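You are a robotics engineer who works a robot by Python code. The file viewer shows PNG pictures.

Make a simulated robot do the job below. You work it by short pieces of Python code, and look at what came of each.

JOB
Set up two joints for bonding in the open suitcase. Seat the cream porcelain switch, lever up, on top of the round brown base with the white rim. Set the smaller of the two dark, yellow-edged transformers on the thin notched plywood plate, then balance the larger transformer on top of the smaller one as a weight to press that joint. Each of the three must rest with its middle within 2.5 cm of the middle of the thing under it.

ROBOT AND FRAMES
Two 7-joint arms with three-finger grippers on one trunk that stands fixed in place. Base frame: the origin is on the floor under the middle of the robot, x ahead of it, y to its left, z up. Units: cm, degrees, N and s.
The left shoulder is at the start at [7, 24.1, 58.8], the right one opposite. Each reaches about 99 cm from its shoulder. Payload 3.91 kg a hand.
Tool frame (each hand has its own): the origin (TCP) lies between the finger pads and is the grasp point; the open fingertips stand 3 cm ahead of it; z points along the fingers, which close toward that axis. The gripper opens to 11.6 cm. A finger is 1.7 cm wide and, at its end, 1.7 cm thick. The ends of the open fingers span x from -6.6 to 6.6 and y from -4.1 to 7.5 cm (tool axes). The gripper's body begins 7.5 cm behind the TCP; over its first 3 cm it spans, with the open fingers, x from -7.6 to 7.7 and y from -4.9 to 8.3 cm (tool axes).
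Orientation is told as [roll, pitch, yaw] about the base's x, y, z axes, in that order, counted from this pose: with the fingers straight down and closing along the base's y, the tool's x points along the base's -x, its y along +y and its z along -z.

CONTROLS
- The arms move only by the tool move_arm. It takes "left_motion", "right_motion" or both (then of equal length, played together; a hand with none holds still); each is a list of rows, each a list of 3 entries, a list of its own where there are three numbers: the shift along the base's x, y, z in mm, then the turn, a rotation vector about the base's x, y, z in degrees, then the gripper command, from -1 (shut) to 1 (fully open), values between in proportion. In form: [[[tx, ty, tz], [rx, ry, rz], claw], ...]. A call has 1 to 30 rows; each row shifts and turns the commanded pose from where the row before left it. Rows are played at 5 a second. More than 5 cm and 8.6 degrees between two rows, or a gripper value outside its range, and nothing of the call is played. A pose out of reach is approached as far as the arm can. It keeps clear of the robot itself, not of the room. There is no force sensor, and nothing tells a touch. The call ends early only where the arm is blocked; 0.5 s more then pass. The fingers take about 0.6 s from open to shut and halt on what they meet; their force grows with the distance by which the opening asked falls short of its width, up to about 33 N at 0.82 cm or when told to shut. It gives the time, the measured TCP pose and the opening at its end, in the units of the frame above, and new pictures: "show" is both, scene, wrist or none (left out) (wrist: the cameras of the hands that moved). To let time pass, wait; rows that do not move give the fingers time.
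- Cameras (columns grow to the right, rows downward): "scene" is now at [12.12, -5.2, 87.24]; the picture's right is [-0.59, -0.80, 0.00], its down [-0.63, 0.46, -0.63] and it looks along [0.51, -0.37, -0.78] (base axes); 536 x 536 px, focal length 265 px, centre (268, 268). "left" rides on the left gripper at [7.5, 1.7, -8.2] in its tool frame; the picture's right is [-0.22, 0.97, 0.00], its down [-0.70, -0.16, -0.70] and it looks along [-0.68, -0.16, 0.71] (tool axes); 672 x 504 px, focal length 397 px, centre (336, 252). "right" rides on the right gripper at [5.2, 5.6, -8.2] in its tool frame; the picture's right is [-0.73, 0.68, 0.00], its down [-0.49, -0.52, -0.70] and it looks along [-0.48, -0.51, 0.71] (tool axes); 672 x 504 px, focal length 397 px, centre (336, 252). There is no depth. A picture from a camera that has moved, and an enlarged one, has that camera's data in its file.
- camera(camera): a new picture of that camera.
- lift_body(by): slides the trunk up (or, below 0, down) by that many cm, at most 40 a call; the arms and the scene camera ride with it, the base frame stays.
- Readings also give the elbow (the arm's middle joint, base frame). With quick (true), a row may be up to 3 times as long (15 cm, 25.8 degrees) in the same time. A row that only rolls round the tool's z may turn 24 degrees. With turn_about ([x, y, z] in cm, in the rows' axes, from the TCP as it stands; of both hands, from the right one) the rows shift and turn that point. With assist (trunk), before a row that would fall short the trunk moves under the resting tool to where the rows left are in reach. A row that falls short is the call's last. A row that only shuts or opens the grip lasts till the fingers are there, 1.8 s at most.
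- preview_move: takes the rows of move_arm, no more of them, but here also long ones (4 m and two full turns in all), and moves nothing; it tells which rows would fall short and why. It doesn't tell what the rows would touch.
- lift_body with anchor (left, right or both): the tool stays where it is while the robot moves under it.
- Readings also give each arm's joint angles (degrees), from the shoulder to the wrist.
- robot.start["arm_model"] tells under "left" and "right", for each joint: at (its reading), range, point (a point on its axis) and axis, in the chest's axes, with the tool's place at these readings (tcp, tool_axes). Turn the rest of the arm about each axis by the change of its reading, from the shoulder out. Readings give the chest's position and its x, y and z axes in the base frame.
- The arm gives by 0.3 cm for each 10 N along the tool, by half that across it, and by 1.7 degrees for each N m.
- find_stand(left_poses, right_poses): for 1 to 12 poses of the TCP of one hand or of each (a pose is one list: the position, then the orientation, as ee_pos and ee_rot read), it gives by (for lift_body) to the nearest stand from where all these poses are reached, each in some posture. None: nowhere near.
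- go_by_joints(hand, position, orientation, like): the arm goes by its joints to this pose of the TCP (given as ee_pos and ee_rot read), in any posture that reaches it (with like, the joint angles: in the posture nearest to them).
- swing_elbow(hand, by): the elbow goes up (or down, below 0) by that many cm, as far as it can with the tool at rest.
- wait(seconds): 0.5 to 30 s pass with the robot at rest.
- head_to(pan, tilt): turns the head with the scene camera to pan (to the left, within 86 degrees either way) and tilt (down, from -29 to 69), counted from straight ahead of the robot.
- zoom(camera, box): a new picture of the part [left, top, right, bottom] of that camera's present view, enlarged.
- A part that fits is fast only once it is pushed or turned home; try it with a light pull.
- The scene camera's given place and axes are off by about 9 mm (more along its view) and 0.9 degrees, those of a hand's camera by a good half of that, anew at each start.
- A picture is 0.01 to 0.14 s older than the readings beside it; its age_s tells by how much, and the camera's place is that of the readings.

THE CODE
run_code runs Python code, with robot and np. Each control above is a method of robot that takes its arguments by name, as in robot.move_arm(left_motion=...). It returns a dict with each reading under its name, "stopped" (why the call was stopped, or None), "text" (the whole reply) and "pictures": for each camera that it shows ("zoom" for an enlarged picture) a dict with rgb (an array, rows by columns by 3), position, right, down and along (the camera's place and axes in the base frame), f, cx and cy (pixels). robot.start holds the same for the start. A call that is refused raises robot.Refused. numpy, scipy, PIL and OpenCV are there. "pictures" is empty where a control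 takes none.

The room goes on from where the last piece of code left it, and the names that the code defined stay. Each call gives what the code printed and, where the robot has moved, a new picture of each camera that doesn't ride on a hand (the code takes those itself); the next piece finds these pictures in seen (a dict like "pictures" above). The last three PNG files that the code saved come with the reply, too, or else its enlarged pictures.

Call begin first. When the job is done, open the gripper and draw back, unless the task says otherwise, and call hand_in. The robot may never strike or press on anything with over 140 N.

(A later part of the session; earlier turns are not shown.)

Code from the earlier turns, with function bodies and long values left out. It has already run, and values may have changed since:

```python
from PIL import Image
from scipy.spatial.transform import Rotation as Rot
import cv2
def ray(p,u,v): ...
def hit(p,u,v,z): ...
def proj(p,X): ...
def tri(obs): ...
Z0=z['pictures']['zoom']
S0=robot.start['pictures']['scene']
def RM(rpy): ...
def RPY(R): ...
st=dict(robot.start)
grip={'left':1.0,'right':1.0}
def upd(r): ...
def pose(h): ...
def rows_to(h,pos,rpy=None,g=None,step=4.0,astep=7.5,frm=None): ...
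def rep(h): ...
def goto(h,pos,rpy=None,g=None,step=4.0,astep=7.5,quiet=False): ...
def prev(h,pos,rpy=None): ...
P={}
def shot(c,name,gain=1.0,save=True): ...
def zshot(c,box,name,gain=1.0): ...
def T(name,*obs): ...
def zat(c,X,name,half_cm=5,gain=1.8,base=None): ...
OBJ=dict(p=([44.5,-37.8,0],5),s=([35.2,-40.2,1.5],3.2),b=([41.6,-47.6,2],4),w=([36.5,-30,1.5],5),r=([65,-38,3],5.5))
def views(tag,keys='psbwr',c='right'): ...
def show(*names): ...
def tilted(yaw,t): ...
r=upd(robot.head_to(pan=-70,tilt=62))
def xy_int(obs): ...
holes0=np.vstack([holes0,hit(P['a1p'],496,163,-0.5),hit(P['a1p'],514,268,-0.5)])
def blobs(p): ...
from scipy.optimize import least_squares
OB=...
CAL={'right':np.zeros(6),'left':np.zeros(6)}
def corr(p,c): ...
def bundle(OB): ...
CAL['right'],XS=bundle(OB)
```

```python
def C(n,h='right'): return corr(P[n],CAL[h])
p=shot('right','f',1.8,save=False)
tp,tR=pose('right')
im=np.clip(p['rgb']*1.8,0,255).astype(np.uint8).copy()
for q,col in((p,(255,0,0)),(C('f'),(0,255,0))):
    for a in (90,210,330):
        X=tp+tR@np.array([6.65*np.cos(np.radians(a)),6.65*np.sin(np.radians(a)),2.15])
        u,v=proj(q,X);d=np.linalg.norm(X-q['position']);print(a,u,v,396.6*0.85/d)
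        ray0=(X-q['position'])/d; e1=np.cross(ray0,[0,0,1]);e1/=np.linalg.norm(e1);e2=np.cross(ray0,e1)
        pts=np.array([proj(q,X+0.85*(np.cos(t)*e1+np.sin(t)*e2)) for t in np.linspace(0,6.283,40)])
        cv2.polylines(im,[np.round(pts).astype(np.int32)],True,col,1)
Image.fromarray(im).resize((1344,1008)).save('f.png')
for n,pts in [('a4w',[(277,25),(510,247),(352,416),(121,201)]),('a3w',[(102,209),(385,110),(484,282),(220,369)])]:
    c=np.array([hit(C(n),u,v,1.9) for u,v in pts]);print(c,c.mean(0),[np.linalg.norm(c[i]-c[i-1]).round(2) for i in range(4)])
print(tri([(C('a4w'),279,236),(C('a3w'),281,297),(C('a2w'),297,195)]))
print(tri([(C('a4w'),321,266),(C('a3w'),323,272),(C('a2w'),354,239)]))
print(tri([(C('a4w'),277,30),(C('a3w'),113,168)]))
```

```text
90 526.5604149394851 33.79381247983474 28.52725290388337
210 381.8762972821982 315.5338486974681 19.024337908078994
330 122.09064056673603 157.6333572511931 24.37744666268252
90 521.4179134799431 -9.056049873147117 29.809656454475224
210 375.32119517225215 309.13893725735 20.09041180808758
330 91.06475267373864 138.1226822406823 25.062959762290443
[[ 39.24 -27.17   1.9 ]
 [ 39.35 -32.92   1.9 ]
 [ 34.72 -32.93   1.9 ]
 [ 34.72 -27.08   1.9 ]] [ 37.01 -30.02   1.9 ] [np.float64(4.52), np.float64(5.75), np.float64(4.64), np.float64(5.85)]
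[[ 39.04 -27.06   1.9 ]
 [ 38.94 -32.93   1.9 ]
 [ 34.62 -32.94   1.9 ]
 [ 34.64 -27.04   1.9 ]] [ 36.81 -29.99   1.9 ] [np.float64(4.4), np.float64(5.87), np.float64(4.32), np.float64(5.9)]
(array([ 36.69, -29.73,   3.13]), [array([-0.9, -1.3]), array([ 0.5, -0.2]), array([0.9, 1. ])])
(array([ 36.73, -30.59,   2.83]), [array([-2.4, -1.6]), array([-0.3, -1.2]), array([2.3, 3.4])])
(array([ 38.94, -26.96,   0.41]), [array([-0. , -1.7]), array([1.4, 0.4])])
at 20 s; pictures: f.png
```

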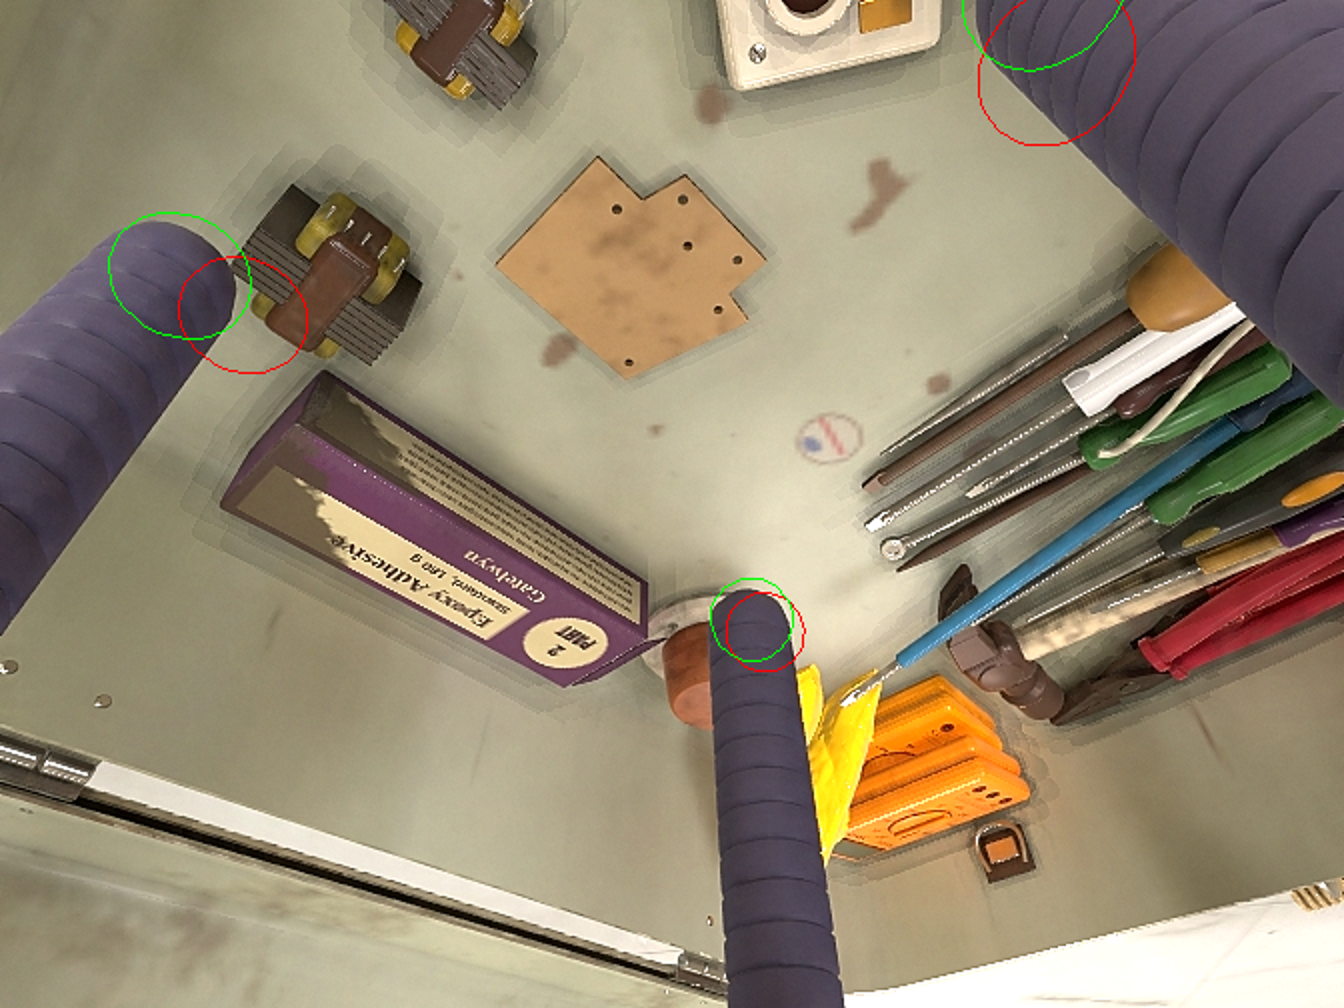

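```python
P['S0']=S0
def plane(p,a,b):
    o,d1=ray(p,*a);_,d2=ray(p,*b);n=np.cross(d1,d2);return n/np.linalg.norm(n),o
ex=np.array([np.cos(np.radians(33)),np.sin(np.radians(33)),0]);ey=np.array([ex[1],-ex[0],0])
def uv(X): return np.array([X@ex,X@ey])
for zz in (9,11,13):
    print('z',zz)
    for nm,p,pts in [('side a1',C('a1'),[(20,70),(110,330)]),('side a2',C('a2'),[(20,311),(340,370)]),('side a4',C('a4'),[(110,367),(550,447)]),('side a3',C('a3'),[(430,398),(660,270)]),
      ('front a3',C('a3'),[(10,346),(290,421)]),('front S0',S0,[(165,328),(320,385)]),('back a1',C('a1'),[(190,387),(570,415)]),('back a5',C('a5'),[(60,380),(340,478)])]:
        print(nm,[uv(hit(p,u,v,zz)) for u,v in pts])
for k,X in dict(sw=[36.85,-30,0],sm=[35.9,-40,0],bg=[41.8,-46.9,0],pl=[44.5,-38,0],base=[63,-37,0]).items(): print(k,uv(np.array(X)))
z=robot.zoom(camera='scene',box=[270,220,360,310]);Image.fromarray(z['pictures']['zoom']['rgb']).save('z.png')
z=robot.zoom(camera='scene',box=[140,200,250,310]);Image.fromarray(z['pictures']['zoom']['rgb']).save('z2.png')
```

```text
z 9
side a1 [array([-4.08, 52.05]), array([-4.55, 74.87])]
side a2 [array([-7.05, 34.19]), array([-7.68, 60.16])]
side a4 [array([-4.48, 37.36]), array([-4.46, 76.27])]
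side a3 [array([-7.67, 38.45]), array([-7.92, 61.11])]
front a3 [array([28.22, 26.03]), array([ 1.54, 26.11])]
front S0 [array([51.72, 35.4 ]), array([ 1.06, 35.87])]
back a1 [array([ 1.63, 84.53]), array([46.87, 85.03])]
back a5 [array([13.9 , 85.61]), array([50.74, 87.04])]
z 11
side a1 [array([-2.71, 51.14]), array([-3.14, 71.8 ])]
side a2 [array([-3.79, 35.76]), array([-4.36, 58.95])]
side a4 [array([-2.68, 38.45]), array([-2.66, 74.5 ])]
side a3 [array([-4.51, 41.21]), array([-4.73, 61.47])]
front a3 [array([27.59, 30.1 ]), array([ 3.73, 30.18])]
front S0 [array([50.59, 34.77]), array([ 1.22, 35.23])]
back a1 [array([ 2.45, 80.55]), array([43.44, 81.  ])]
back a5 [array([13.29, 81.17]), array([46.07, 82.44])]
z 13
side a1 [array([-1.35, 50.22]), array([-1.73, 68.74])]
side a2 [array([-0.54, 37.32]), array([-1.03, 57.75])]
side a4 [array([-0.88, 39.54]), array([-0.86, 72.73])]
side a3 [array([-1.35, 43.97]), array([-1.54, 61.83])]
front a3 [array([26.96, 34.17]), array([ 5.92, 34.24])]
front S0 [array([49.45, 34.15]), array([ 1.38, 34.6 ])]
back a1 [array([ 3.28, 76.57]), array([40.  , 76.98])]
back a5 [array([12.68, 76.72]), array([41.4 , 77.84])]
sw [14.57 45.23]
sm [ 8.32 53.1 ]
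bg [ 9.51 62.1 ]
pl [16.62 56.11]
base [32.68 65.34]
at 20 s; pictures: z.png, z2.png
```

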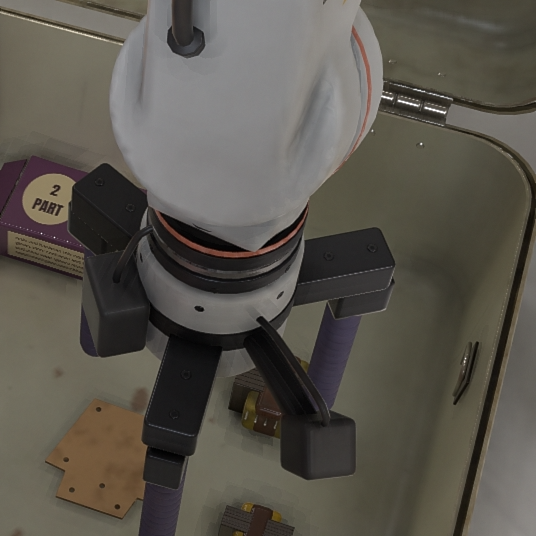

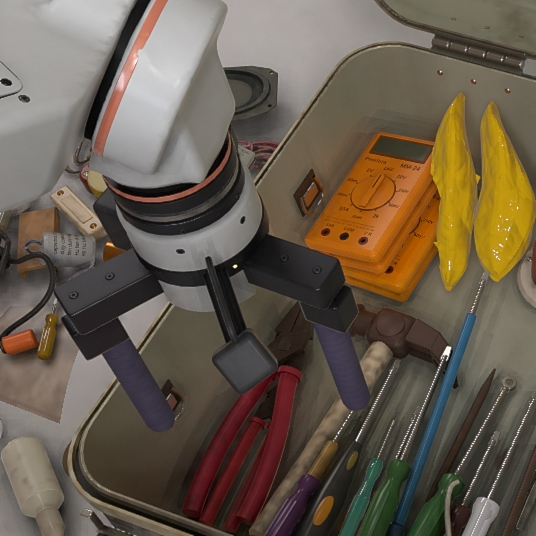

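```python
OBJ['r']=([63,-36.5,3.5],5)
goto('right',[46,-34,19],[0,0,0])
goto('right',[57,-34,17],[0,0,0])
views('a6','r')
goto('right',[63,-32.5,16],[0,0,-60])
views('a7','r')
show('a6r','a7','a7r')
```

```text
right t 21.6 pos [46.08, -33.94, 19.23] rot [-0.4, 0.4, 0.0] w 11.6 elb [36.2, -33.37, 79.99] q [131.1, 13.8, -7.4, 120.4, -19.4, -11.5, 9.6] stop None
right t 22.6 pos [57.19, -33.89, 16.81] rot [0.3, -0.1, -0.1] w 11.6 elb [39.0, -34.71, 74.1] q [121.4, 16.6, -0.1, 99.0, -15.2, -25.8, 12.4] stop None
right t 24.6 pos [62.61, -32.64, 16.19] rot [0.0, -0.3, -60.2] w 11.6 elb [41.48, -28.23, 71.97] q [115.9, 6.0, -5.4, 87.6, 12.5, -32.1, 56.9] stop None
at 25 s; pictures: scene, a6r.png, a7.png, a7r.png
```

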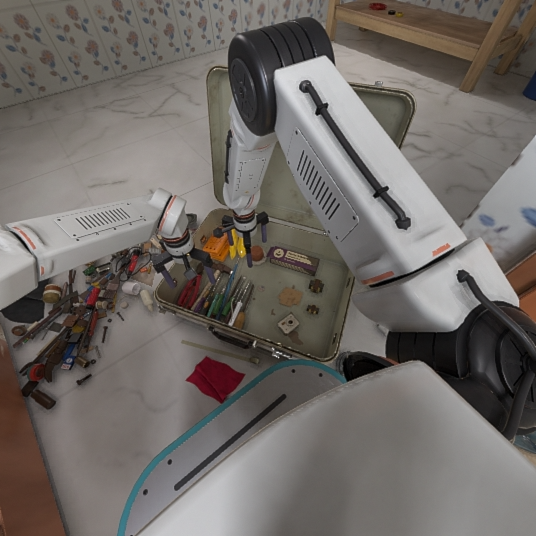

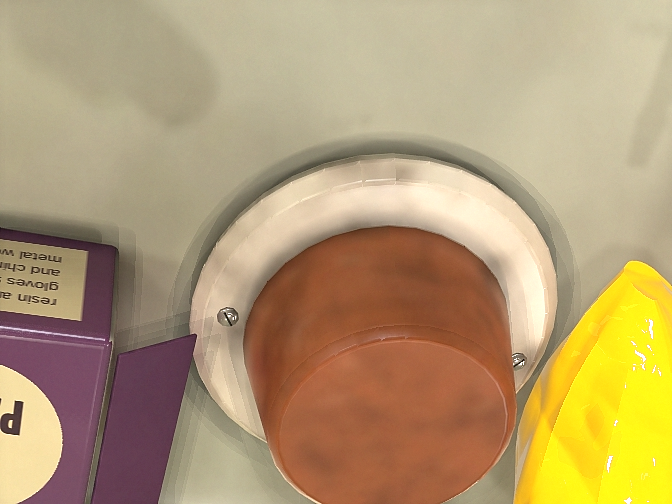

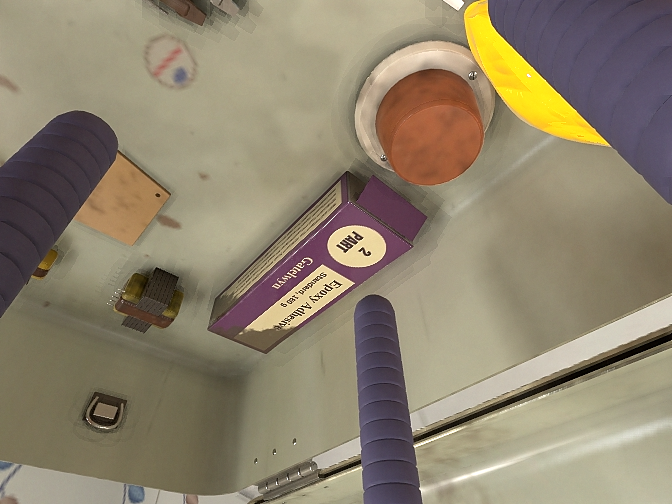

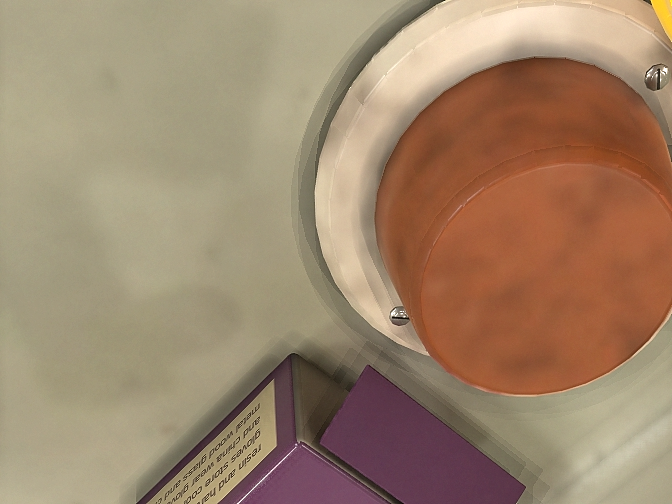

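```python
pts={'a6r':[(281,425),(300,385),(340,353),(400,340),(460,355),(500,395),(505,440)],
     'a7r':[(421,295),(435,240),(480,192),(540,166),(600,165),(655,190),(445,355),(520,389),(600,368)],
     'a1r':[(273,400),(300,350),(350,320),(420,303),(480,311),(512,345),(480,400),(350,446)]}
def res(x):
    return np.array([np.linalg.norm(hit(C(n),u,v,x[2])[:2]-x[:2])-x[3] for n in pts for u,v in pts[n]])
s=least_squares(res,[64,-38,4.5,2.3]);print(s.x,res(s.x))
BASE=s.x[:3].copy()
w1=tri([(C('a6r'),227,316),(C('a7r'),400,316),(C('a1r'),192,243)]);w2=tri([(C('a6r'),517,361),(C('a7r'),656,77)])
print(w1,w2,(w1[0]+w2[0])/2)
print('flap',tri([(C('a6r'),195,335),(C('a7r'),369,365)]),tri([(C('a6r'),119,354),(C('a7r'),321,441)]))
zat('right',BASE,'a7t',4)
im=np.array(Image.open('a7t.png'))
pp=np.array([proj(C('a7t'),BASE+s.x[3]*np.array([np.cos(t),np.sin(t),0])) for t in np.linspace(0,6.283,60)])
cv2.polylines(im,[np.round(pp).astype(np.int32)],True,(0,255,0),1);Image.fromarray(im).save('a7t.png')
```

```text
[ 66.98 -38.39   4.76   2.34] [-0.07 -0.03  0.04  0.04  0.    0.05  0.14  0.06  0.07  0.03 -0.01 -0.01
  0.06  0.02  0.02 -0.03  0.06  0.03 -0.05 -0.1  -0.11 -0.06 -0.11 -0.03]
(array([ 64.05, -40.14,   1.49]), [array([-2.5,  2.6]), array([ 0.1, -1.1]), array([ 2. , -1.8])]) (array([ 69.9 , -36.55,   1.54]), [array([-1.1,  2.4]), array([-1.3, -2.9])]) [ 66.97 -38.34   1.51]
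flap (array([ 63.17, -40.19,   2.96]), [array([-0.6,  1.8]), array([-0.8, -1.6])]) (array([ 61.8 , -41.  ,   4.07]), [array([-0.7,  2.1]), array([-1. , -1.8])])
at 25 s; pictures: a7t.png
```

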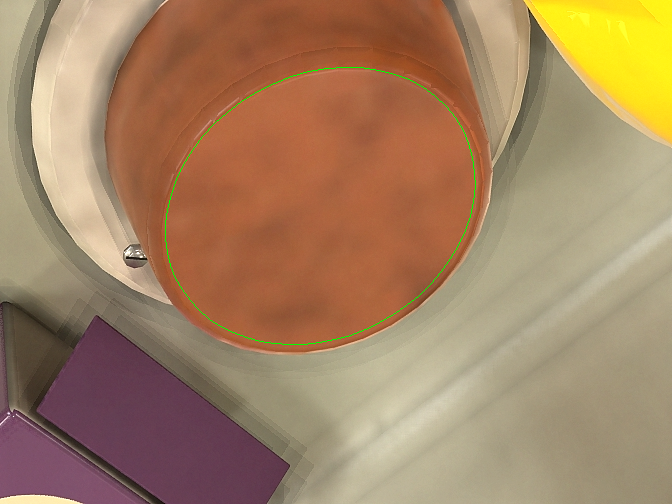

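```python
def G(w): return float(np.clip(w/11.6*2-1,-1,1))
def settle(h,n=2):
    return upd(robot.move_arm(**{h+'_motion':[[[0,0,0],[0,0,0],grip[h]]]*n}))
def fine(h,pos,rpy,step=2.0,astep=6,g=None,it=2,tol=0.08):
    r=goto(h,pos,rpy,g=g,step=step,astep=astep,quiet=True)
    if r['stopped']: rep(h); return False
    settle(h)
    for i in range(it):
        p,R=pose(h)
        if np.linalg.norm(p-pos)<tol and Rot.from_matrix(RM(rpy)@R.T).magnitude()<np.radians(0.35): break
        r=goto(h,pos,rpy,quiet=True); settle(h)
    rep(h); return True
for zz in (50,54,58): print(zz,uv(hit(S0,212,100,zz)),uv(hit(S0,403,122,zz)))
goto('right',[50,-34,19],[0,0,0])
prev('right',[36.85,-30.15,17],[0,0,60])
fine('right',[36.85,-30.15,17],[0,0,60],step=3,g=G(7.9))
views('b1','w')
```

```text
50 [ 65.36 106.83] [ -1.89 111.93]
54 [59.13 96.53] [ -0.9  101.09]
58 [52.9  86.23] [ 0.09 90.24]
right t 26.8 pos [50.14, -34.08, 19.03] rot [0.0, -0.1, -0.1] w 11.6 elb [36.63, -34.31, 78.68] q [129.0, 15.6, -4.8, 113.5, -19.3, -17.2, 11.9] stop None
every row is in reach
right t 31.7 pos [36.71, -30.08, 17.04] rot [0.1, -0.1, 60.2] w 7.88 elb [38.23, -25.79, 78.21] q [127.3, 1.3, -9.9, 134.0, -51.2, 11.2, -22.1] stop None
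at 32 s; pictures: scene, b1.png, b1w.png
```

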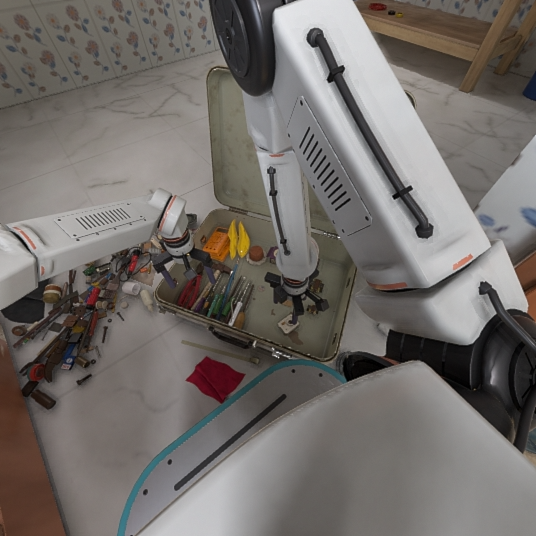

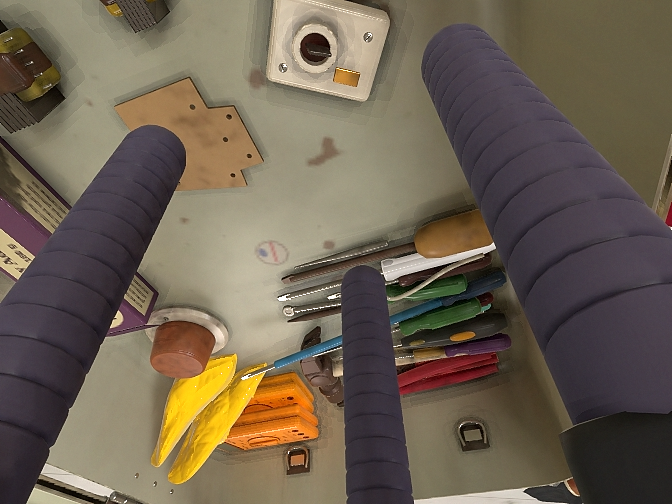

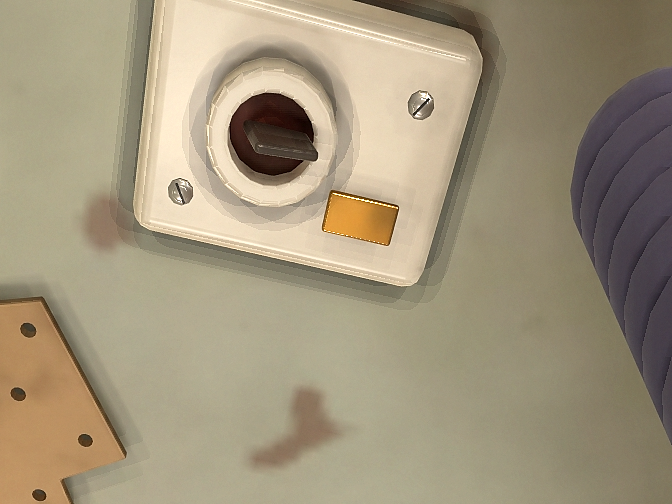

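```python
OB+=[('b1w','w0',420,104),('b1w','w1',180,191),('b1w','w2',331,191),('b1w','w3',322,232),('b1w','h2',17,394)]
OB+=[('a6r','r0',227,316),('a7r','r0',400,316),('a1r','r0',192,243),('a6r','r1',517,361),('a7r','r1',656,77)]
CAL['right'],XS=bundle(OB)
print({k:v for k,v in XS.items() if k[0] in 'wr' or k in('s4','b4','h0')})
fine('right',[36.85,-30.15,7.0],[0,0,60],step=2)
views('b2','w')
z=robot.zoom(camera='scene',box=[240,260,350,370]);Image.fromarray(z['pictures']['zoom']['rgb']).save('z.png')
```

```text
a1b [ 0.21 -0.49]; a1p [-0.2  -0.86]; a1r [ 0.59 -0.42]; a1s [ 0.11 -0.77]; a2b [0.32 0.38]; a2p [-0.04  0.18]; a2s [0.96 0.68]; a2w [0.17 0.61]; a3p [-0.25 -0.21]; a3s [-0.41  0.05]; a3w [-0.6  -0.37]; a4p [-0.11  0.19]; a4w [-0.14 -0.24]; a5p [-0.35  0.77]; a6r [-0.63  0.82]; a7r [-0.21 -0.61]; b1w [ 0.21 -0.02]; 
cal [0.37 0.5  0.93 0.61 0.15 0.75] rms 0.4842189941831258
sd [0.07 0.11 0.06 0.15 0.12 0.14 0.04 0.09 0.15]
{'b4': array([ 43.43, -44.81,   0.8 ]), 'h0': array([ 42.22, -37.32,   0.97]), 'r0': array([ 64.04, -40.12,   1.49]), 'r1': array([ 69.86, -36.55,   1.56]), 's4': array([ 37.3 , -38.43,   0.69]), 'w0': array([ 35.75, -28.02,   2.17]), 'w1': array([ 38.23, -32.16,   2.22]), 'w2': array([ 37.58, -29.33,   2.28]), 'w3': array([ 38.35, -29.33,   2.31])}
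right t 36.1 pos [36.7, -30.03, 7.02] rot [-0.1, -0.1, 59.7] w 7.88 elb [42.96, -20.78, 67.11] q [108.2, -5.9, -12.2, 123.3, -48.3, 23.1, -23.0] stop None
at 36 s; pictures: scene, b2.png, b2w.png, z.png
```

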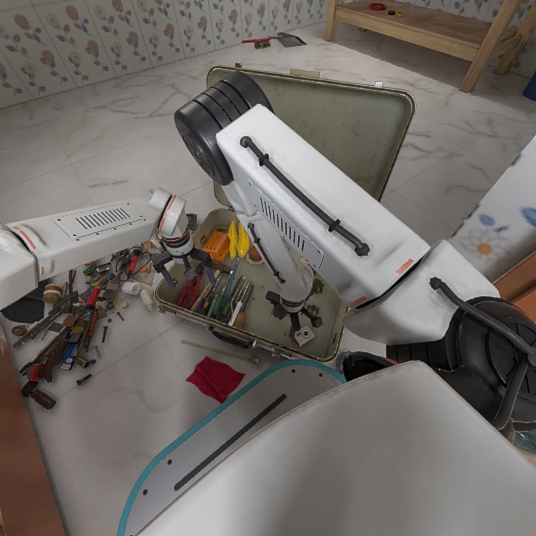

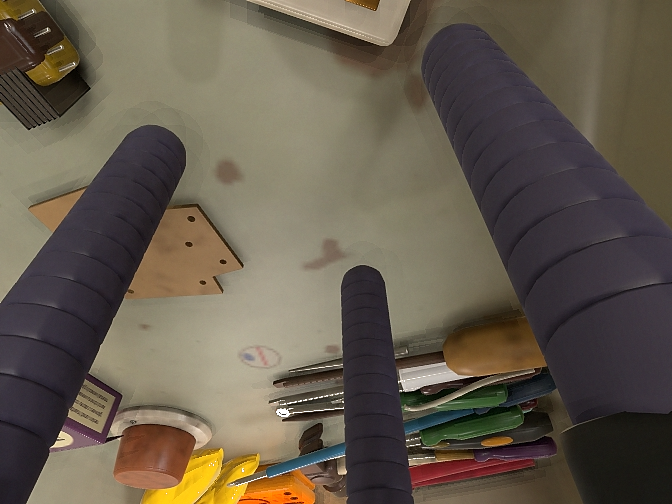

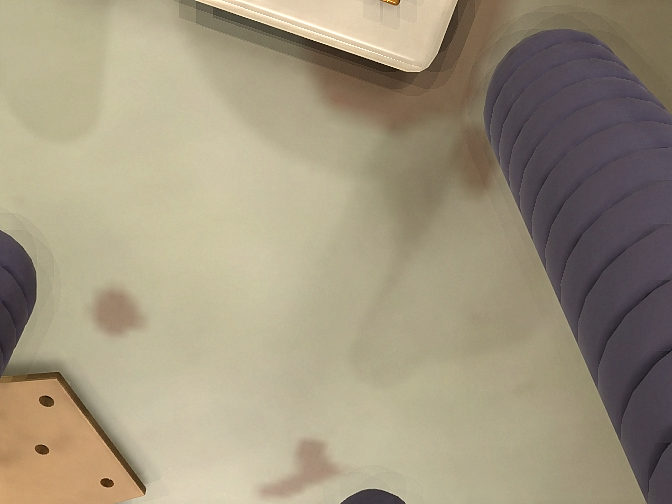

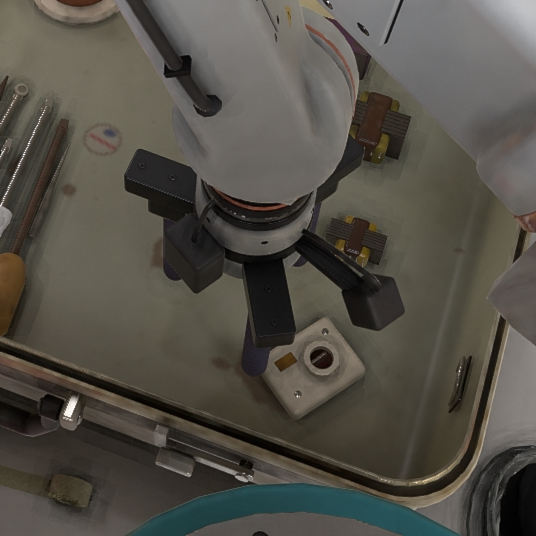

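```python
for k in ['h0','h1','h2','h3','w0','w1','w2','w3','s0','s1','b0','r0','r1']: print(k,proj(C('b2'),XS[k]),proj(C('b2w'),XS[k]))
print(hit(C('b2w'),420,72,1.9),hit(C('b2w'),200,2,1.9))
Z=z['pictures']['zoom']
print([hit(Z,u,v,2.1) for u,v in[(324,331),(297,394)]], [hit(Z0,u,v,2.1) for u,v in[(275,399),(253,458)]])
print(hit(Z,355,238,3),hit(Z0,375,358,3),hit(Z,103,138,.6),hit(Z0,140,267,.6))
print(st['text'])
```

```text
h0 [139.56 206.99] [-51.85 378.51]
h1 [192.15 218.06] [ 48.14 399.55]
h2 [189.51 243.49] [ 43.13 447.91]
h3 [131.01 291.21] [-68.12 538.66]
w0 [393.14 123.98] [430.36 220.65]
w1 [263.54 165.47] [183.91 299.56]
w2 [343.35 165.02] [335.68 298.69]
w3 [338.64 183.02] [326.72 332.93]
s0 [ 60.17 115.83] [-202.83  205.14]
s1 [ 29.33 129.61] [-261.49  231.35]
b0 [-97.91 251.06] [-503.44  462.31]
r0 [134.23 422.  ] [-62.   787.39]
r1 [184.51 452.88] [ 33.62 846.11]
[ 33.52 -28.88   1.9 ] [ 33.28 -32.39   1.9 ]
[array([ 31.59, -35.67,   2.1 ]), array([ 29.31, -31.28,   2.1 ])] [array([ 37.62, -34.07,   2.1 ]), array([ 35.05, -29.84,   2.1 ])]
[ 35.34 -41.73   3.  ] [ 35.35 -42.09   3.  ] [ 53.87 -32.84   0.6 ] [ 53.75 -32.96   0.6 ]
time: 36.1
left_ee_pos: [60.67, -11.86, 22.48]
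left_ee_rot: [0.0, 0.1, 0.1]
left_grip_width: 11.58
left_joint angles: [97.1, -3.0, 59.2, 70.2, 87.6, 75.2, -134.2]
left_elbow: [43.5, 19.64, 61.53]
right_ee_pos: [36.7, -30.03, 7.02]
right_ee_rot: [-0.1, -0.1, 59.7]
right_grip_width: 7.88
right_joint angles: [108.2, -5.9, -12.2, 123.3, -48.3, 23.1, -23.0]
right_elbow: [42.96, -20.78, 67.11]
right joints allow a turn about the tool's z of: [360.0, -170.0]
trunk travel left (down, up): [-12.5, 71.5]
chest position: [0.33, 0.03, 58.59]
chest axes: [[1.0, 0.0, -0.0044], [0.0, 1.0, 0.001], [0.0044, -0.001, 1.0]]
head pan, tilt: [-36.4, 54.9]
at 36 s; pictures: none, as the robot has not moved
```

```python
P['zb2']=Z
goto('right',[37,-31,18],[0,0,60],step=2)
prev('right',[37,-32.5,18],[0,0,-154])
goto('right',[39,-33,18],[0,0,-45])
fine('right',[37,-33,18],[0,0,-154],astep=7.5,it=0)
OBJ['w']=([31.2,-31.7,1.5],4.5)
views('b3','ws')
z=robot.zoom(camera='scene',box=[240,260,350,370]);P['zb3']=z['pictures']['zoom'];Image.fromarray(z['pictures']['zoom']['rgb']).save('z.png')
show('b3','b3w','z')
```

```text
right t 37.8 pos [37.23, -31.0, 18.03] rot [0.4, -0.3, 60.3] w 7.88 elb [37.55, -27.38, 79.67] q [129.4, 4.0, -10.7, 133.9, -55.6, 8.7, -19.2] stop None
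every row is in reach
right t 41.1 pos [39.14, -33.17, 18.01] rot [-0.4, 0.3, -45.5] w 7.88 elb [36.3, -32.58, 79.99] q [130.6, 11.9, -10.2, 130.4, -2.6, 0.6, 32.1] stop None
right t 45.0 pos [36.81, -32.81, 17.93] rot [0.1, 0.2, -153.6] w 7.88 elb [34.81, -36.85, 79.68] q [132.1, 19.3, -8.5, 134.0, 49.5, 9.1, 79.6] stop None
at 45 s; pictures: scene, b3.png, b3w.png, z.png
```

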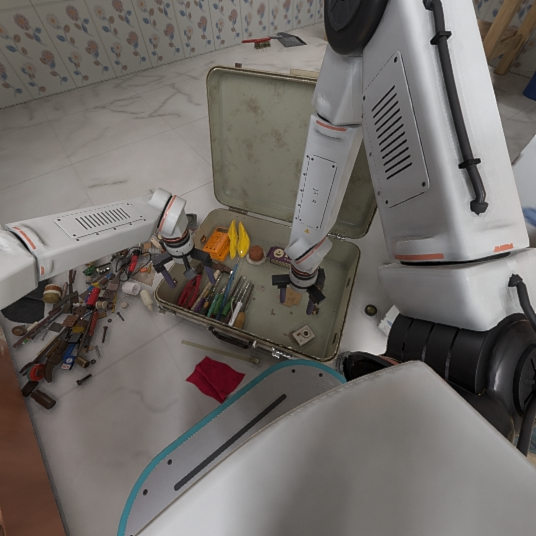

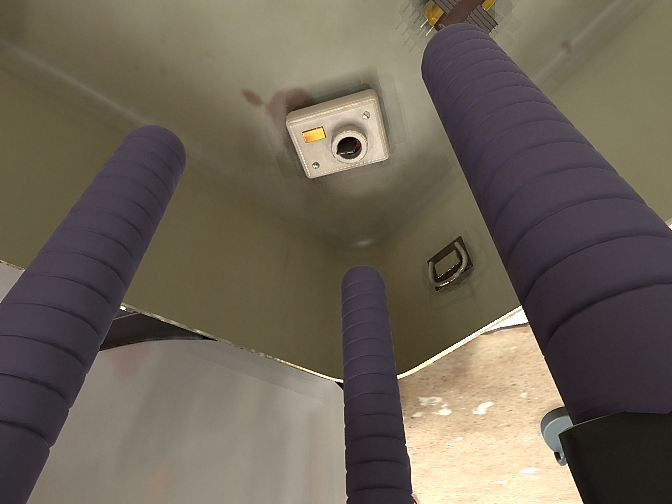

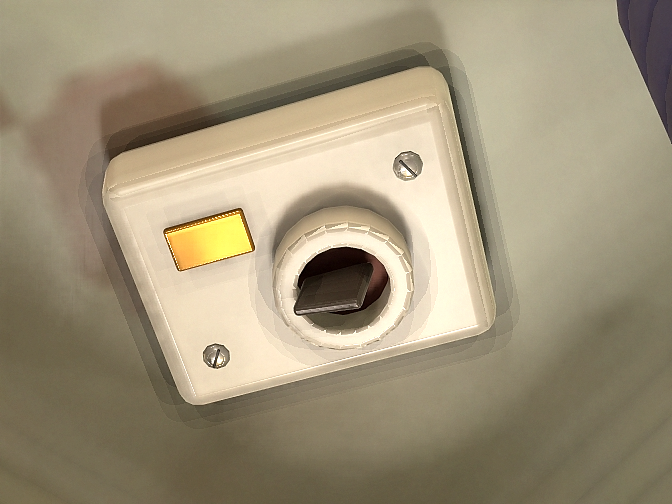

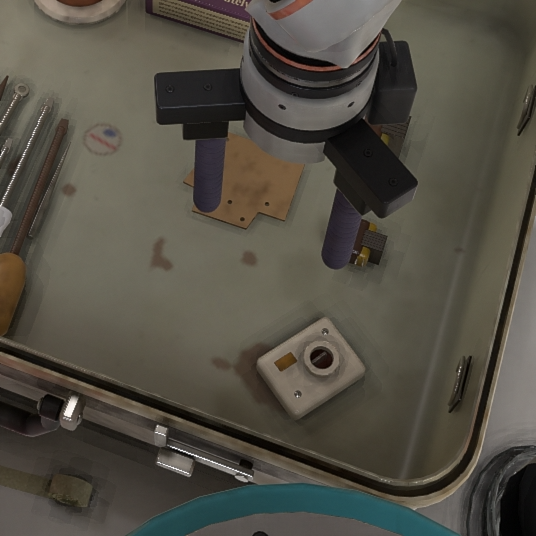

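```python
def swpose(a,b):
    d0=XS['w1']-XS['w0'];d=b-a
    ang=np.degrees(np.arctan2(d[1],d[0])-np.arctan2(d0[1],d0[0]))
    return (a+b)/2,ang,np.linalg.norm(d),np.linalg.norm(d0)
print('old',(XS['w0']+XS['w1'])/2)
print(swpose(hit(C('b3w'),216,356,2.19),hit(C('b3w'),407,165,2.19)))
print('old edges',[hit(C('b1w'),u,v,2.0) for u,v in[(150,225),(410,280),(425,265),(472,60),(144,210),(162,10)]])
print('new edges',[hit(C('b3w'),u,v,2.0) for u,v in[(125,197),(430,108),(442,115),(482,320),(475,329),(200,402),(190,390),(115,210)]])
# scene camera, locally corrected
Z=P['zb3']
off=XS['h1']-hit(Z,242,220,XS['h1'][2]); print('off',off, XS['h2']-hit(Z,231,202,.97),XS['h0']-hit(Z,267,203,.97))
print('sw scene',(hit(Z,324,331,2.19)+hit(Z,297,394,2.19))/2+off)
for nm,pp in dict(front_in=[(100,378),(250,436),(350,474)],front_out=[(20,368),(330,488)],side_in=[(517,250),(490,370),(472,440)],side_out=[(527,280),(490,440)],corner=[(400,481),(430,480),(455,465)]).items():
    print(nm,[uv(hit(Z,u,v,13)+off*0.87) for u,v in pp])
for zz in (12.5,13,13.5):
    print(zz,'b3 front',[uv(hit(C('b3'),u,v,zz)) for u,v in[(0,260),(150,314),(300,366)]],'a3',[uv(hit(C('a3'),u,v,zz)) for u,v in[(10,345),(290,420)]],'side',[uv(hit(C('b3'),u,v,zz)) for u,v in[(450,349),(520,307)]])
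print(uv(np.array([31.2,-31.7,0])))
tp,tR=pose('right')
for zz in (26,27,28,29): print(zz,[np.linalg.norm((hit(Z,u,v,zz)+off*0.7-tp)[:2]) for u,v in[(156,93),(403,194)]])
```

```text
old [ 36.99 -30.09   2.2 ]
(array([ 30.88, -31.54,   2.19]), np.float64(-4.49117116734664), np.float64(4.822992903142853), np.float64(4.822592131750701))
old edges [array([ 39.09, -32.68,   2.  ]), array([ 39.04, -27.31,   2.  ]), array([ 38.67, -27.09,   2.  ]), array([ 34.89, -27.3 ,   2.  ]), array([ 38.83, -32.83,   2.  ]), array([ 35.33, -32.9 ,   2.  ])]
new edges [array([ 33.06, -29.11,   2.  ]), array([ 32.64, -34.32,   2.  ]), array([ 32.46, -34.47,   2.  ]), array([ 28.64, -34.04,   2.  ]), array([ 28.51, -33.87,   2.  ]), array([ 28.91, -28.67,   2.  ]), array([ 29.21, -28.6 ,   2.  ]), array([ 32.91, -28.85,   2.  ])]
off [0.47 1.79 0.  ] [ 0.45  1.89 -0.  ] [0.31 1.96 0.  ]
sw scene [ 30.89 -31.66   2.19]
front_in [array([19.78, 33.87]), array([10.5 , 33.71]), array([ 4.58, 33.65])]
front_out [array([24.42, 32.78]), array([ 5.42, 32.5 ])]
side_in [array([-1.55, 50.68]), array([-1.56, 42.41]), array([-1.44, 37.96])]
side_out [array([-2.51, 48.88]), array([-2.4 , 38.32])]
corner [array([ 1.85, 34.26]), array([ 0.29, 34.9 ]), array([-0.84, 36.22])]
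12.5 b3 front [array([21.51, 33.37]), array([14.45, 33.3 ]), array([ 4.87, 33.42])] a3 [array([27.05, 33.42]), array([ 5.48, 33.49])] side [array([-1.58, 40.35]), array([-1.62, 45.4 ])]
13 b3 front [array([21.33, 34.11]), array([14.52, 34.05]), array([ 5.31, 34.16])] a3 [array([26.89, 34.44]), array([ 6.03, 34.51])] side [array([-0.9 , 40.84]), array([-0.94, 45.69])]
13.5 b3 front [array([21.14, 34.86]), array([14.6 , 34.79]), array([ 5.74, 34.9 ])] a3 [array([26.73, 35.45]), array([ 6.58, 35.52])] side [array([-0.22, 41.32]), array([-0.26, 45.98])]
[ 8.9  43.58]
26 [np.float64(7.7605798226198095), np.float64(7.346631925012447)]
27 [np.float64(7.704756674190014), np.float64(7.563642900914226)]
28 [np.float64(7.701130196828438), np.float64(7.817780253202599)]
29 [np.float64(7.74977366658764), np.float64(8.105552609542107)]
at 45 s; pictures: none, as the robot has not moved
```

```python
def elbow_gap():
    e=np.array(st['right_elbow']);return np.hypot(max(e[0]-19,0),e[1]+54)
PSI=-124.6
goto('right',[35,-32.5,15.5],[0,0,PSI],step=2);print(elbow_gap())
if elbow_gap()>15: goto('right',[33,-32,14],[0,0,PSI],step=1.5);print(elbow_gap())
if elbow_gap()>15: goto('right',[30.9,-31.35,12],[0,0,PSI],step=1.5);print(elbow_gap())
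if elbow_gap()>15: fine('right',[30.83,-31.33,9],[0,0,PSI],step=1.0,it=1);print(elbow_gap())
views('b4','w')
z=robot.zoom(camera='scene',box=[250,270,360,380]);P['zb4']=z['pictures']['zoom'];Image.fromarray(z['pictures']['zoom']['rgb']).save('z.png')
```

```text
right t 46.2 pos [35.09, -32.73, 15.57] rot [0.0, 0.0, -124.4] w 7.88 elb [36.51, -37.43, 77.1] q [127.0, 20.5, -7.8, 134.1, 27.5, 13.3, 69.6] stop None
24.107364020149525
right t 46.9 pos [32.77, -31.89, 13.97] rot [0.0, 0.0, -124.5] w 7.88 elb [36.68, -39.77, 74.72] q [123.9, 24.3, -6.0, 135.8, 23.6, 19.9, 68.3] stop None
22.69527043240507
right t 47.8 pos [30.95, -31.43, 11.87] rot [0.1, 0.0, -125.1] w 7.88 elb [37.0, -41.32, 71.9] q [119.4, 27.7, -4.1, 135.8, 19.7, 25.5, 67.7] stop None
22.01777463777845
right t 50.4 pos [30.97, -31.33, 9.14] rot [0.0, 0.0, -124.6] w 7.88 elb [37.78, -42.28, 68.55] q [113.5, 29.1, -1.6, 132.3, 17.7, 27.5, 67.1] stop None
22.1370007001852
at 50 s; pictures: scene, b4.png, b4w.png, z.png
```

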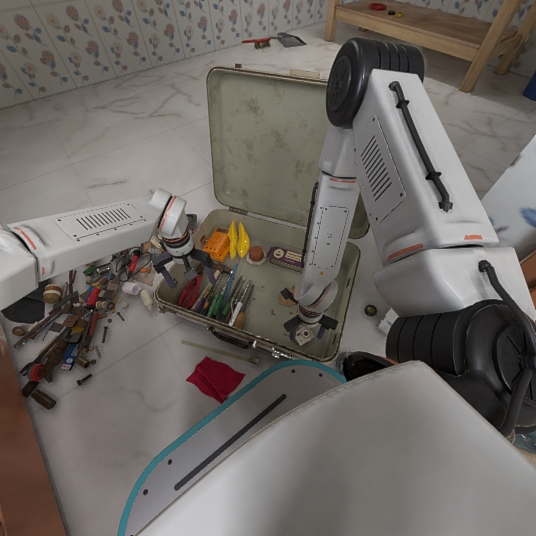

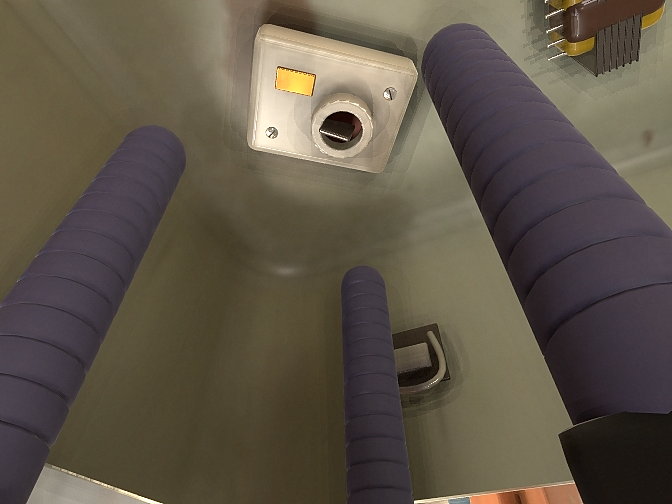

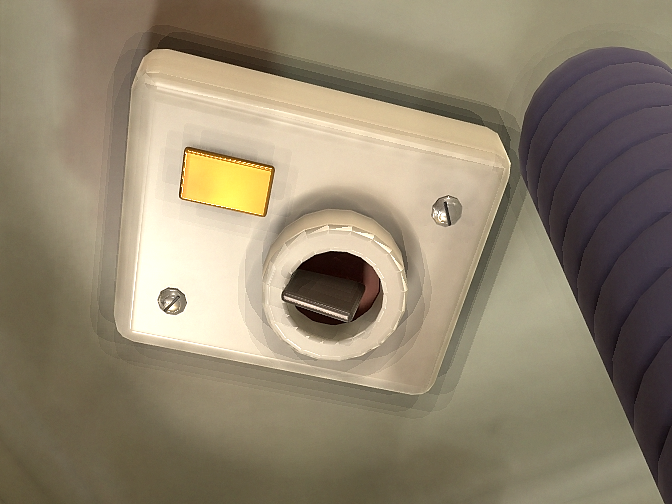

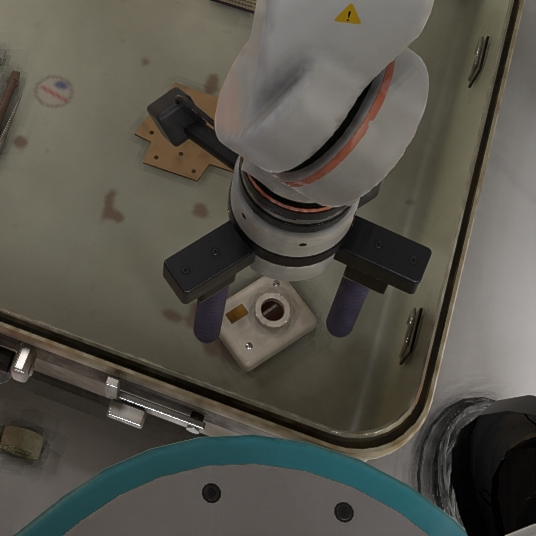

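```python
print(swpose(hit(C('b4w'),172,301,2.19),hit(C('b4w'),446,210,2.19)))
print(tri([(C('b4w'),172,301),(C('b3w'),216,356)]),tri([(C('b4w'),446,210),(C('b3w'),407,165)]))
tp,tR=pose('right')
def totool(q,tp,tR):
    o=dict(q);o['position']=tR.T@(q['position']-tp)
    for k in('right','down','along'):o[k]=tR.T@q[k]
    return o
CT=totool(C('b4'),tp,tR);print(CT['position'])
def fmask(p):
    a=cv2.GaussianBlur(p['rgb'],(3,3),0).astype(float);m=((a[...,2]-a[...,1])>0.12*a[...,1]+1).astype(np.uint8)
    return cv2.morphologyEx(m,cv2.MORPH_CLOSE,np.ones((5,5)))
def outline(p):
    cs,_=cv2.findContours(fmask(p),cv2.RETR_EXTERNAL,cv2.CHAIN_APPROX_NONE)
    o=np.vstack([c[:,0] for c in cs if cv2.contourArea(c)>5000])+0.5
    return o[(o[:,0]>3)&(o[:,0]<668)&(o[:,1]>3)&(o[:,1]<400)][::3]
data=[(outline(P['b4']),7.88),(outline(P['a3']),11.6)]
def capd(x,w,uvp):
    dx,dy,zt,rho,dr=x
    D=CT['along']+np.outer((uvp[:,0]-336)/396.6,CT['right'])+np.outer((uvp[:,1]-252)/396.6,CT['down']);D/=np.linalg.norm(D,axis=1)[:,None]
    best=np.full(len(D),99.)
    for a in(90,210,330):
        c=np.array([dx+(w/2+dr)*np.cos(np.radians(a)),dy+(w/2+dr)*np.sin(np.radians(a))])
        zs=np.linspace(-6,zt-rho,120);Q=np.c_[np.tile(c,(120,1)),zs]-CT['position']
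        d=np.sqrt(np.maximum((Q**2).sum(1)[None]-(D@Q.T)**2,0));best=np.minimum(best,d.min(1))
    return best-rho
s=least_squares(lambda x:np.concatenate([capd(x,w,o) for o,w in data]),[0,0,2.8,.85,.85],loss='soft_l1',f_scale=0.03);print(s.x,np.median(np.abs(s.fun)))
print('switch bottom edge vs top', tri([(C('b4w'),158,49),(C('b3w'),122,153)]))
```

```text
(array([ 30.77, -31.68,   2.19]), np.float64(-4.378927126885813), np.float64(4.840000225292508), np.float64(4.822592131750701))
(array([ 30.14, -29.58,   2.93]), [array([-0.2, -3.7]), array([1.4, 3.2])]) (array([ 32.07, -33.74,   2.58]), [array([-0.3, -4.2]), array([2. , 3.5])])
[ 4.08  5.08 -7.86]
[-0.61 -0.48  3.45  0.72  1.25] 0.06382238379723748
switch bottom edge vs top (array([ 33.11, -28.99,   0.37]), [array([-1.3, -2.2]), array([1.7, 1.3])])
at 50 s; pictures: none, as the robot has not moved
```

```python
im=np.clip(P['b4']['rgb']*1.8,0,255).astype(np.uint8).copy()
for u,v in data[0][0]: cv2.circle(im,(int(u),int(v)),1,(0,255,0),-1)
for u,v in data[1][0]: cv2.circle(im,(int(u),int(v)),1,(255,0,0),-1)
Image.fromarray(im).save('f.png')
tips={7.88:[(155,150,70),(363,285,50),(460,60,80)],11.6:[(85,145,75),(374,315,50)]}
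d2=[(o[np.any([np.hypot(o[:,0]-a,o[:,1]-b)<r for a,b,r in tips[w]],axis=0)],w) for o,w in data]
s=least_squares(lambda x:np.concatenate([capd(x,w,o) for o,w in d2]),[0,0,2.8,.85,.85],loss='soft_l1',f_scale=0.02);print(s.x,np.median(np.abs(s.fun)))
```

```text
[-0.26 -0.09  2.72  0.65  0.87] 0.07056004382578546
at 50 s; pictures: f.png
```

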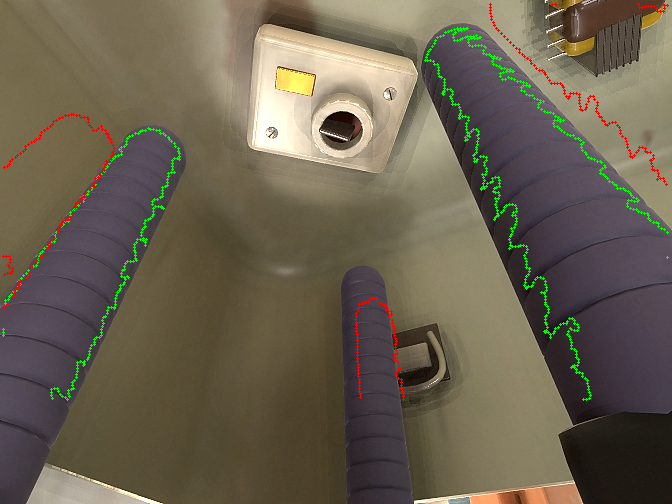

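```python
def fmask(p):
    a=cv2.GaussianBlur(p['rgb'].astype(np.float32),(3,3),0);m=((a[...,2]-a[...,1])>-0.04*a[...,1]).astype(np.uint8)
    return cv2.morphologyEx(cv2.morphologyEx(m,cv2.MORPH_OPEN,np.ones((5,5))),cv2.MORPH_CLOSE,np.ones((5,5)))
data=[(outline(P['b4']),7.88),(outline(P['a3']),11.6)]
im=np.clip(P['b4']['rgb']*1.8,0,255).astype(np.uint8).copy()
d2=[(o[np.any([np.hypot(o[:,0]-a,o[:,1]-b)<r*1.6 for a,b,r in tips[w]],axis=0)],w) for o,w in data]
for u,v in d2[0][0]: cv2.circle(im,(int(u),int(v)),1,(0,255,0),-1)
for u,v in d2[1][0]: cv2.circle(im,(int(u),int(v)),1,(255,0,0),-1)
Image.fromarray(im).save('f.png')
s=least_squares(lambda x:np.concatenate([capd(x,w,o) for o,w in d2]),[0,0,2.8,.85,.85],loss='soft_l1',f_scale=0.02);print(s.x,np.median(np.abs(s.fun)))
s=least_squares(lambda x:np.concatenate([capd([*x[:4],x[3]],w,o) for o,w in d2]),[0,0,2.8,.85],loss='soft_l1',f_scale=0.02);print(s.x,np.median(np.abs(s.fun)))
```

```text
[-0.03  0.19  2.25  0.77  0.57] 0.03653571444147552
[-0.24 -0.06  2.76  0.81] 0.024883233777087566
at 50 s; pictures: f.png
```

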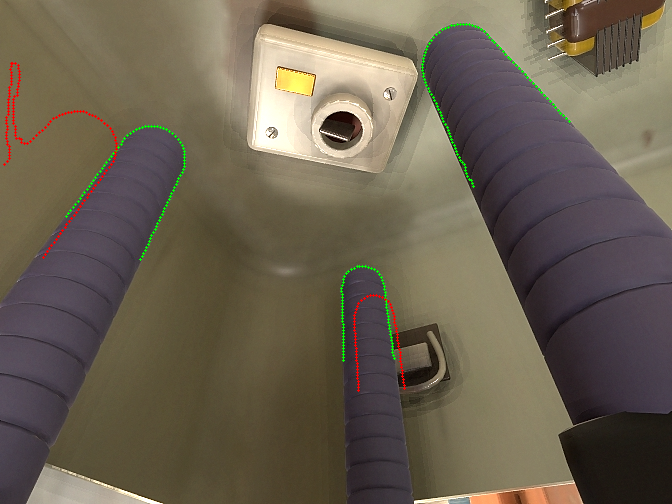

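```python
d2[1]=(d2[1][0][d2[1][0][:,0]>35],11.6)
NT=totool(P['b4'],tp,tR)
def capres(c,rho,zt):
    global CT
    CT=corr(NT,c)
    return np.concatenate([capd([0,0,zt,rho,0.85],w,o[::3]) for o,w in d2])
def bundle2(OB):
    ids=sorted(set(o[1] for o in OB))
    X0=np.array([tri([(C(n),u,v) for n,i,u,v in OB if i==k])[0] for k in ids])
    def res(x):
        c=x[:6];X=x[8:].reshape(-1,3);Cc={n:corr(P[n],c) for n in set(o[0] for o in OB)}
        r=[(proj(Cc[n],X[ids.index(i)])-[u,v])*396.6/P[n]['f']/1.0 for n,i,u,v in OB]
        return np.concatenate(r+[c[:3]/0.4,c[3:]/0.4,[(x[6]-.85)/.03,(x[7]-3)/.04],capres(c,x[6],x[7])/0.04])
    s=least_squares(res,np.concatenate([CAL['right'],[.83,3],X0.ravel()]),loss='soft_l1')
    r=s.fun[:2*len(OB)]
    print('cal',s.x[:8],'rms',np.sqrt((r**2).mean()),'finger',np.median(np.abs(capres(s.x[:6],*s.x[6:8]))))
    return s.x[:6],dict(zip(ids,s.x[8:].reshape(-1,3)))
OB+=[('b2w','h1',46,401),('b2w','h2',42,449),('b3w','n0',216,356),('b4w','n0',172,301),('b3w','n1',407,165),('b4w','n1',446,210)]
CAL['right'],XS=bundle2(OB)
for k,v in XS.items(): print(k,v,end='; ')
print()
zs=(XS['w0'][2]+XS['w1'][2])/2
print(swpose(hit(C('b4w'),172,301,zs),hit(C('b4w'),446,210,zs)),swpose(hit(C('b3w'),216,356,zs),hit(C('b3w'),407,165,zs)))
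def res(x):
    return np.array([np.linalg.norm(hit(C(n),u,v,x[2])[:2]-x[:2])-x[3] for n in pts for u,v in pts[n]])
s=least_squares(res,[64,-38,4.5,2.3]);print('base',s.x);BASE=s.x[:3].copy()
```

```text
cal [ 0.11  0.02  0.85 -0.15  0.71  0.67  0.81  3.  ] rms 0.8338552807782824 finger 0.010681164332420945
b0 [ 43.47 -44.76   3.91]; b1 [ 44.5  -46.4    3.87]; b2 [ 40.27 -49.03   3.9 ]; b3 [ 39.23 -47.38   3.9 ]; b4 [ 43.49 -44.8    0.69]; h0 [ 42.23 -37.32   0.74]; h1 [ 42.37 -35.13   0.72]; h2 [ 44.01 -35.31   0.73]; h3 [ 48.23 -38.41   0.79]; n0 [ 29.84 -29.37   1.99]; n1 [ 32.04 -33.69   1.99]; r0 [ 64.03 -39.96   1.52]; r1 [ 69.87 -36.44   1.38]; s0 [ 37.28 -38.43   2.74]; s1 [ 37.96 -39.5    2.76]; s2 [ 34.57 -41.65   2.72]; s3 [ 33.87 -40.58   2.74]; s4 [ 37.3  -38.44   0.53]; w0 [ 35.67 -28.03   1.91]; w1 [ 38.18 -32.17   1.99]; w2 [ 37.52 -29.34   2.03]; w3 [ 38.3  -29.34   2.09]; 
(array([ 30.93, -31.53,   1.95]), np.float64(-4.213876653207449), np.float64(4.85744593439836), np.float64(4.841392046009333)) (array([ 30.9 , -31.53,   1.95]), np.float64(-4.162045837352153), np.float64(4.862380938471466), np.float64(4.841392046009333))
base [ 66.87 -38.1    4.93   2.34]
at 50 s; pictures: none, as the robot has not moved
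```

```python
PSI=-124.3
fine('right',[30.88,-31.33,5.5],[0,0,PSI],step=0.8,it=1)
shot('right','b5',1.6)
fine('right',[30.88,-31.33,3.75],[0,0,PSI],step=0.5,it=1)
shot('right','b6',1.6)
z=robot.zoom(camera='scene',box=[250,270,360,380]);Image.fromarray(z['pictures']['zoom']['rgb']).save('z.png')
```

```text
right t 53.3 pos [30.96, -31.28, 5.6] rot [0.3, -0.1, -124.6] w 7.88 elb [38.55, -42.72, 64.85] q [106.5, 30.3, 1.6, 127.7, 15.7, 29.8, 66.9] stop None
right t 55.9 pos [30.74, -31.38, 3.69] rot [0.1, -0.1, -124.1] w 7.88 elb [38.71, -42.72, 63.18] q [103.2, 30.8, 2.8, 125.4, 14.6, 30.0, 66.6] stop None
at 56 s; pictures: scene, b5.png, b6.png, z.png
```

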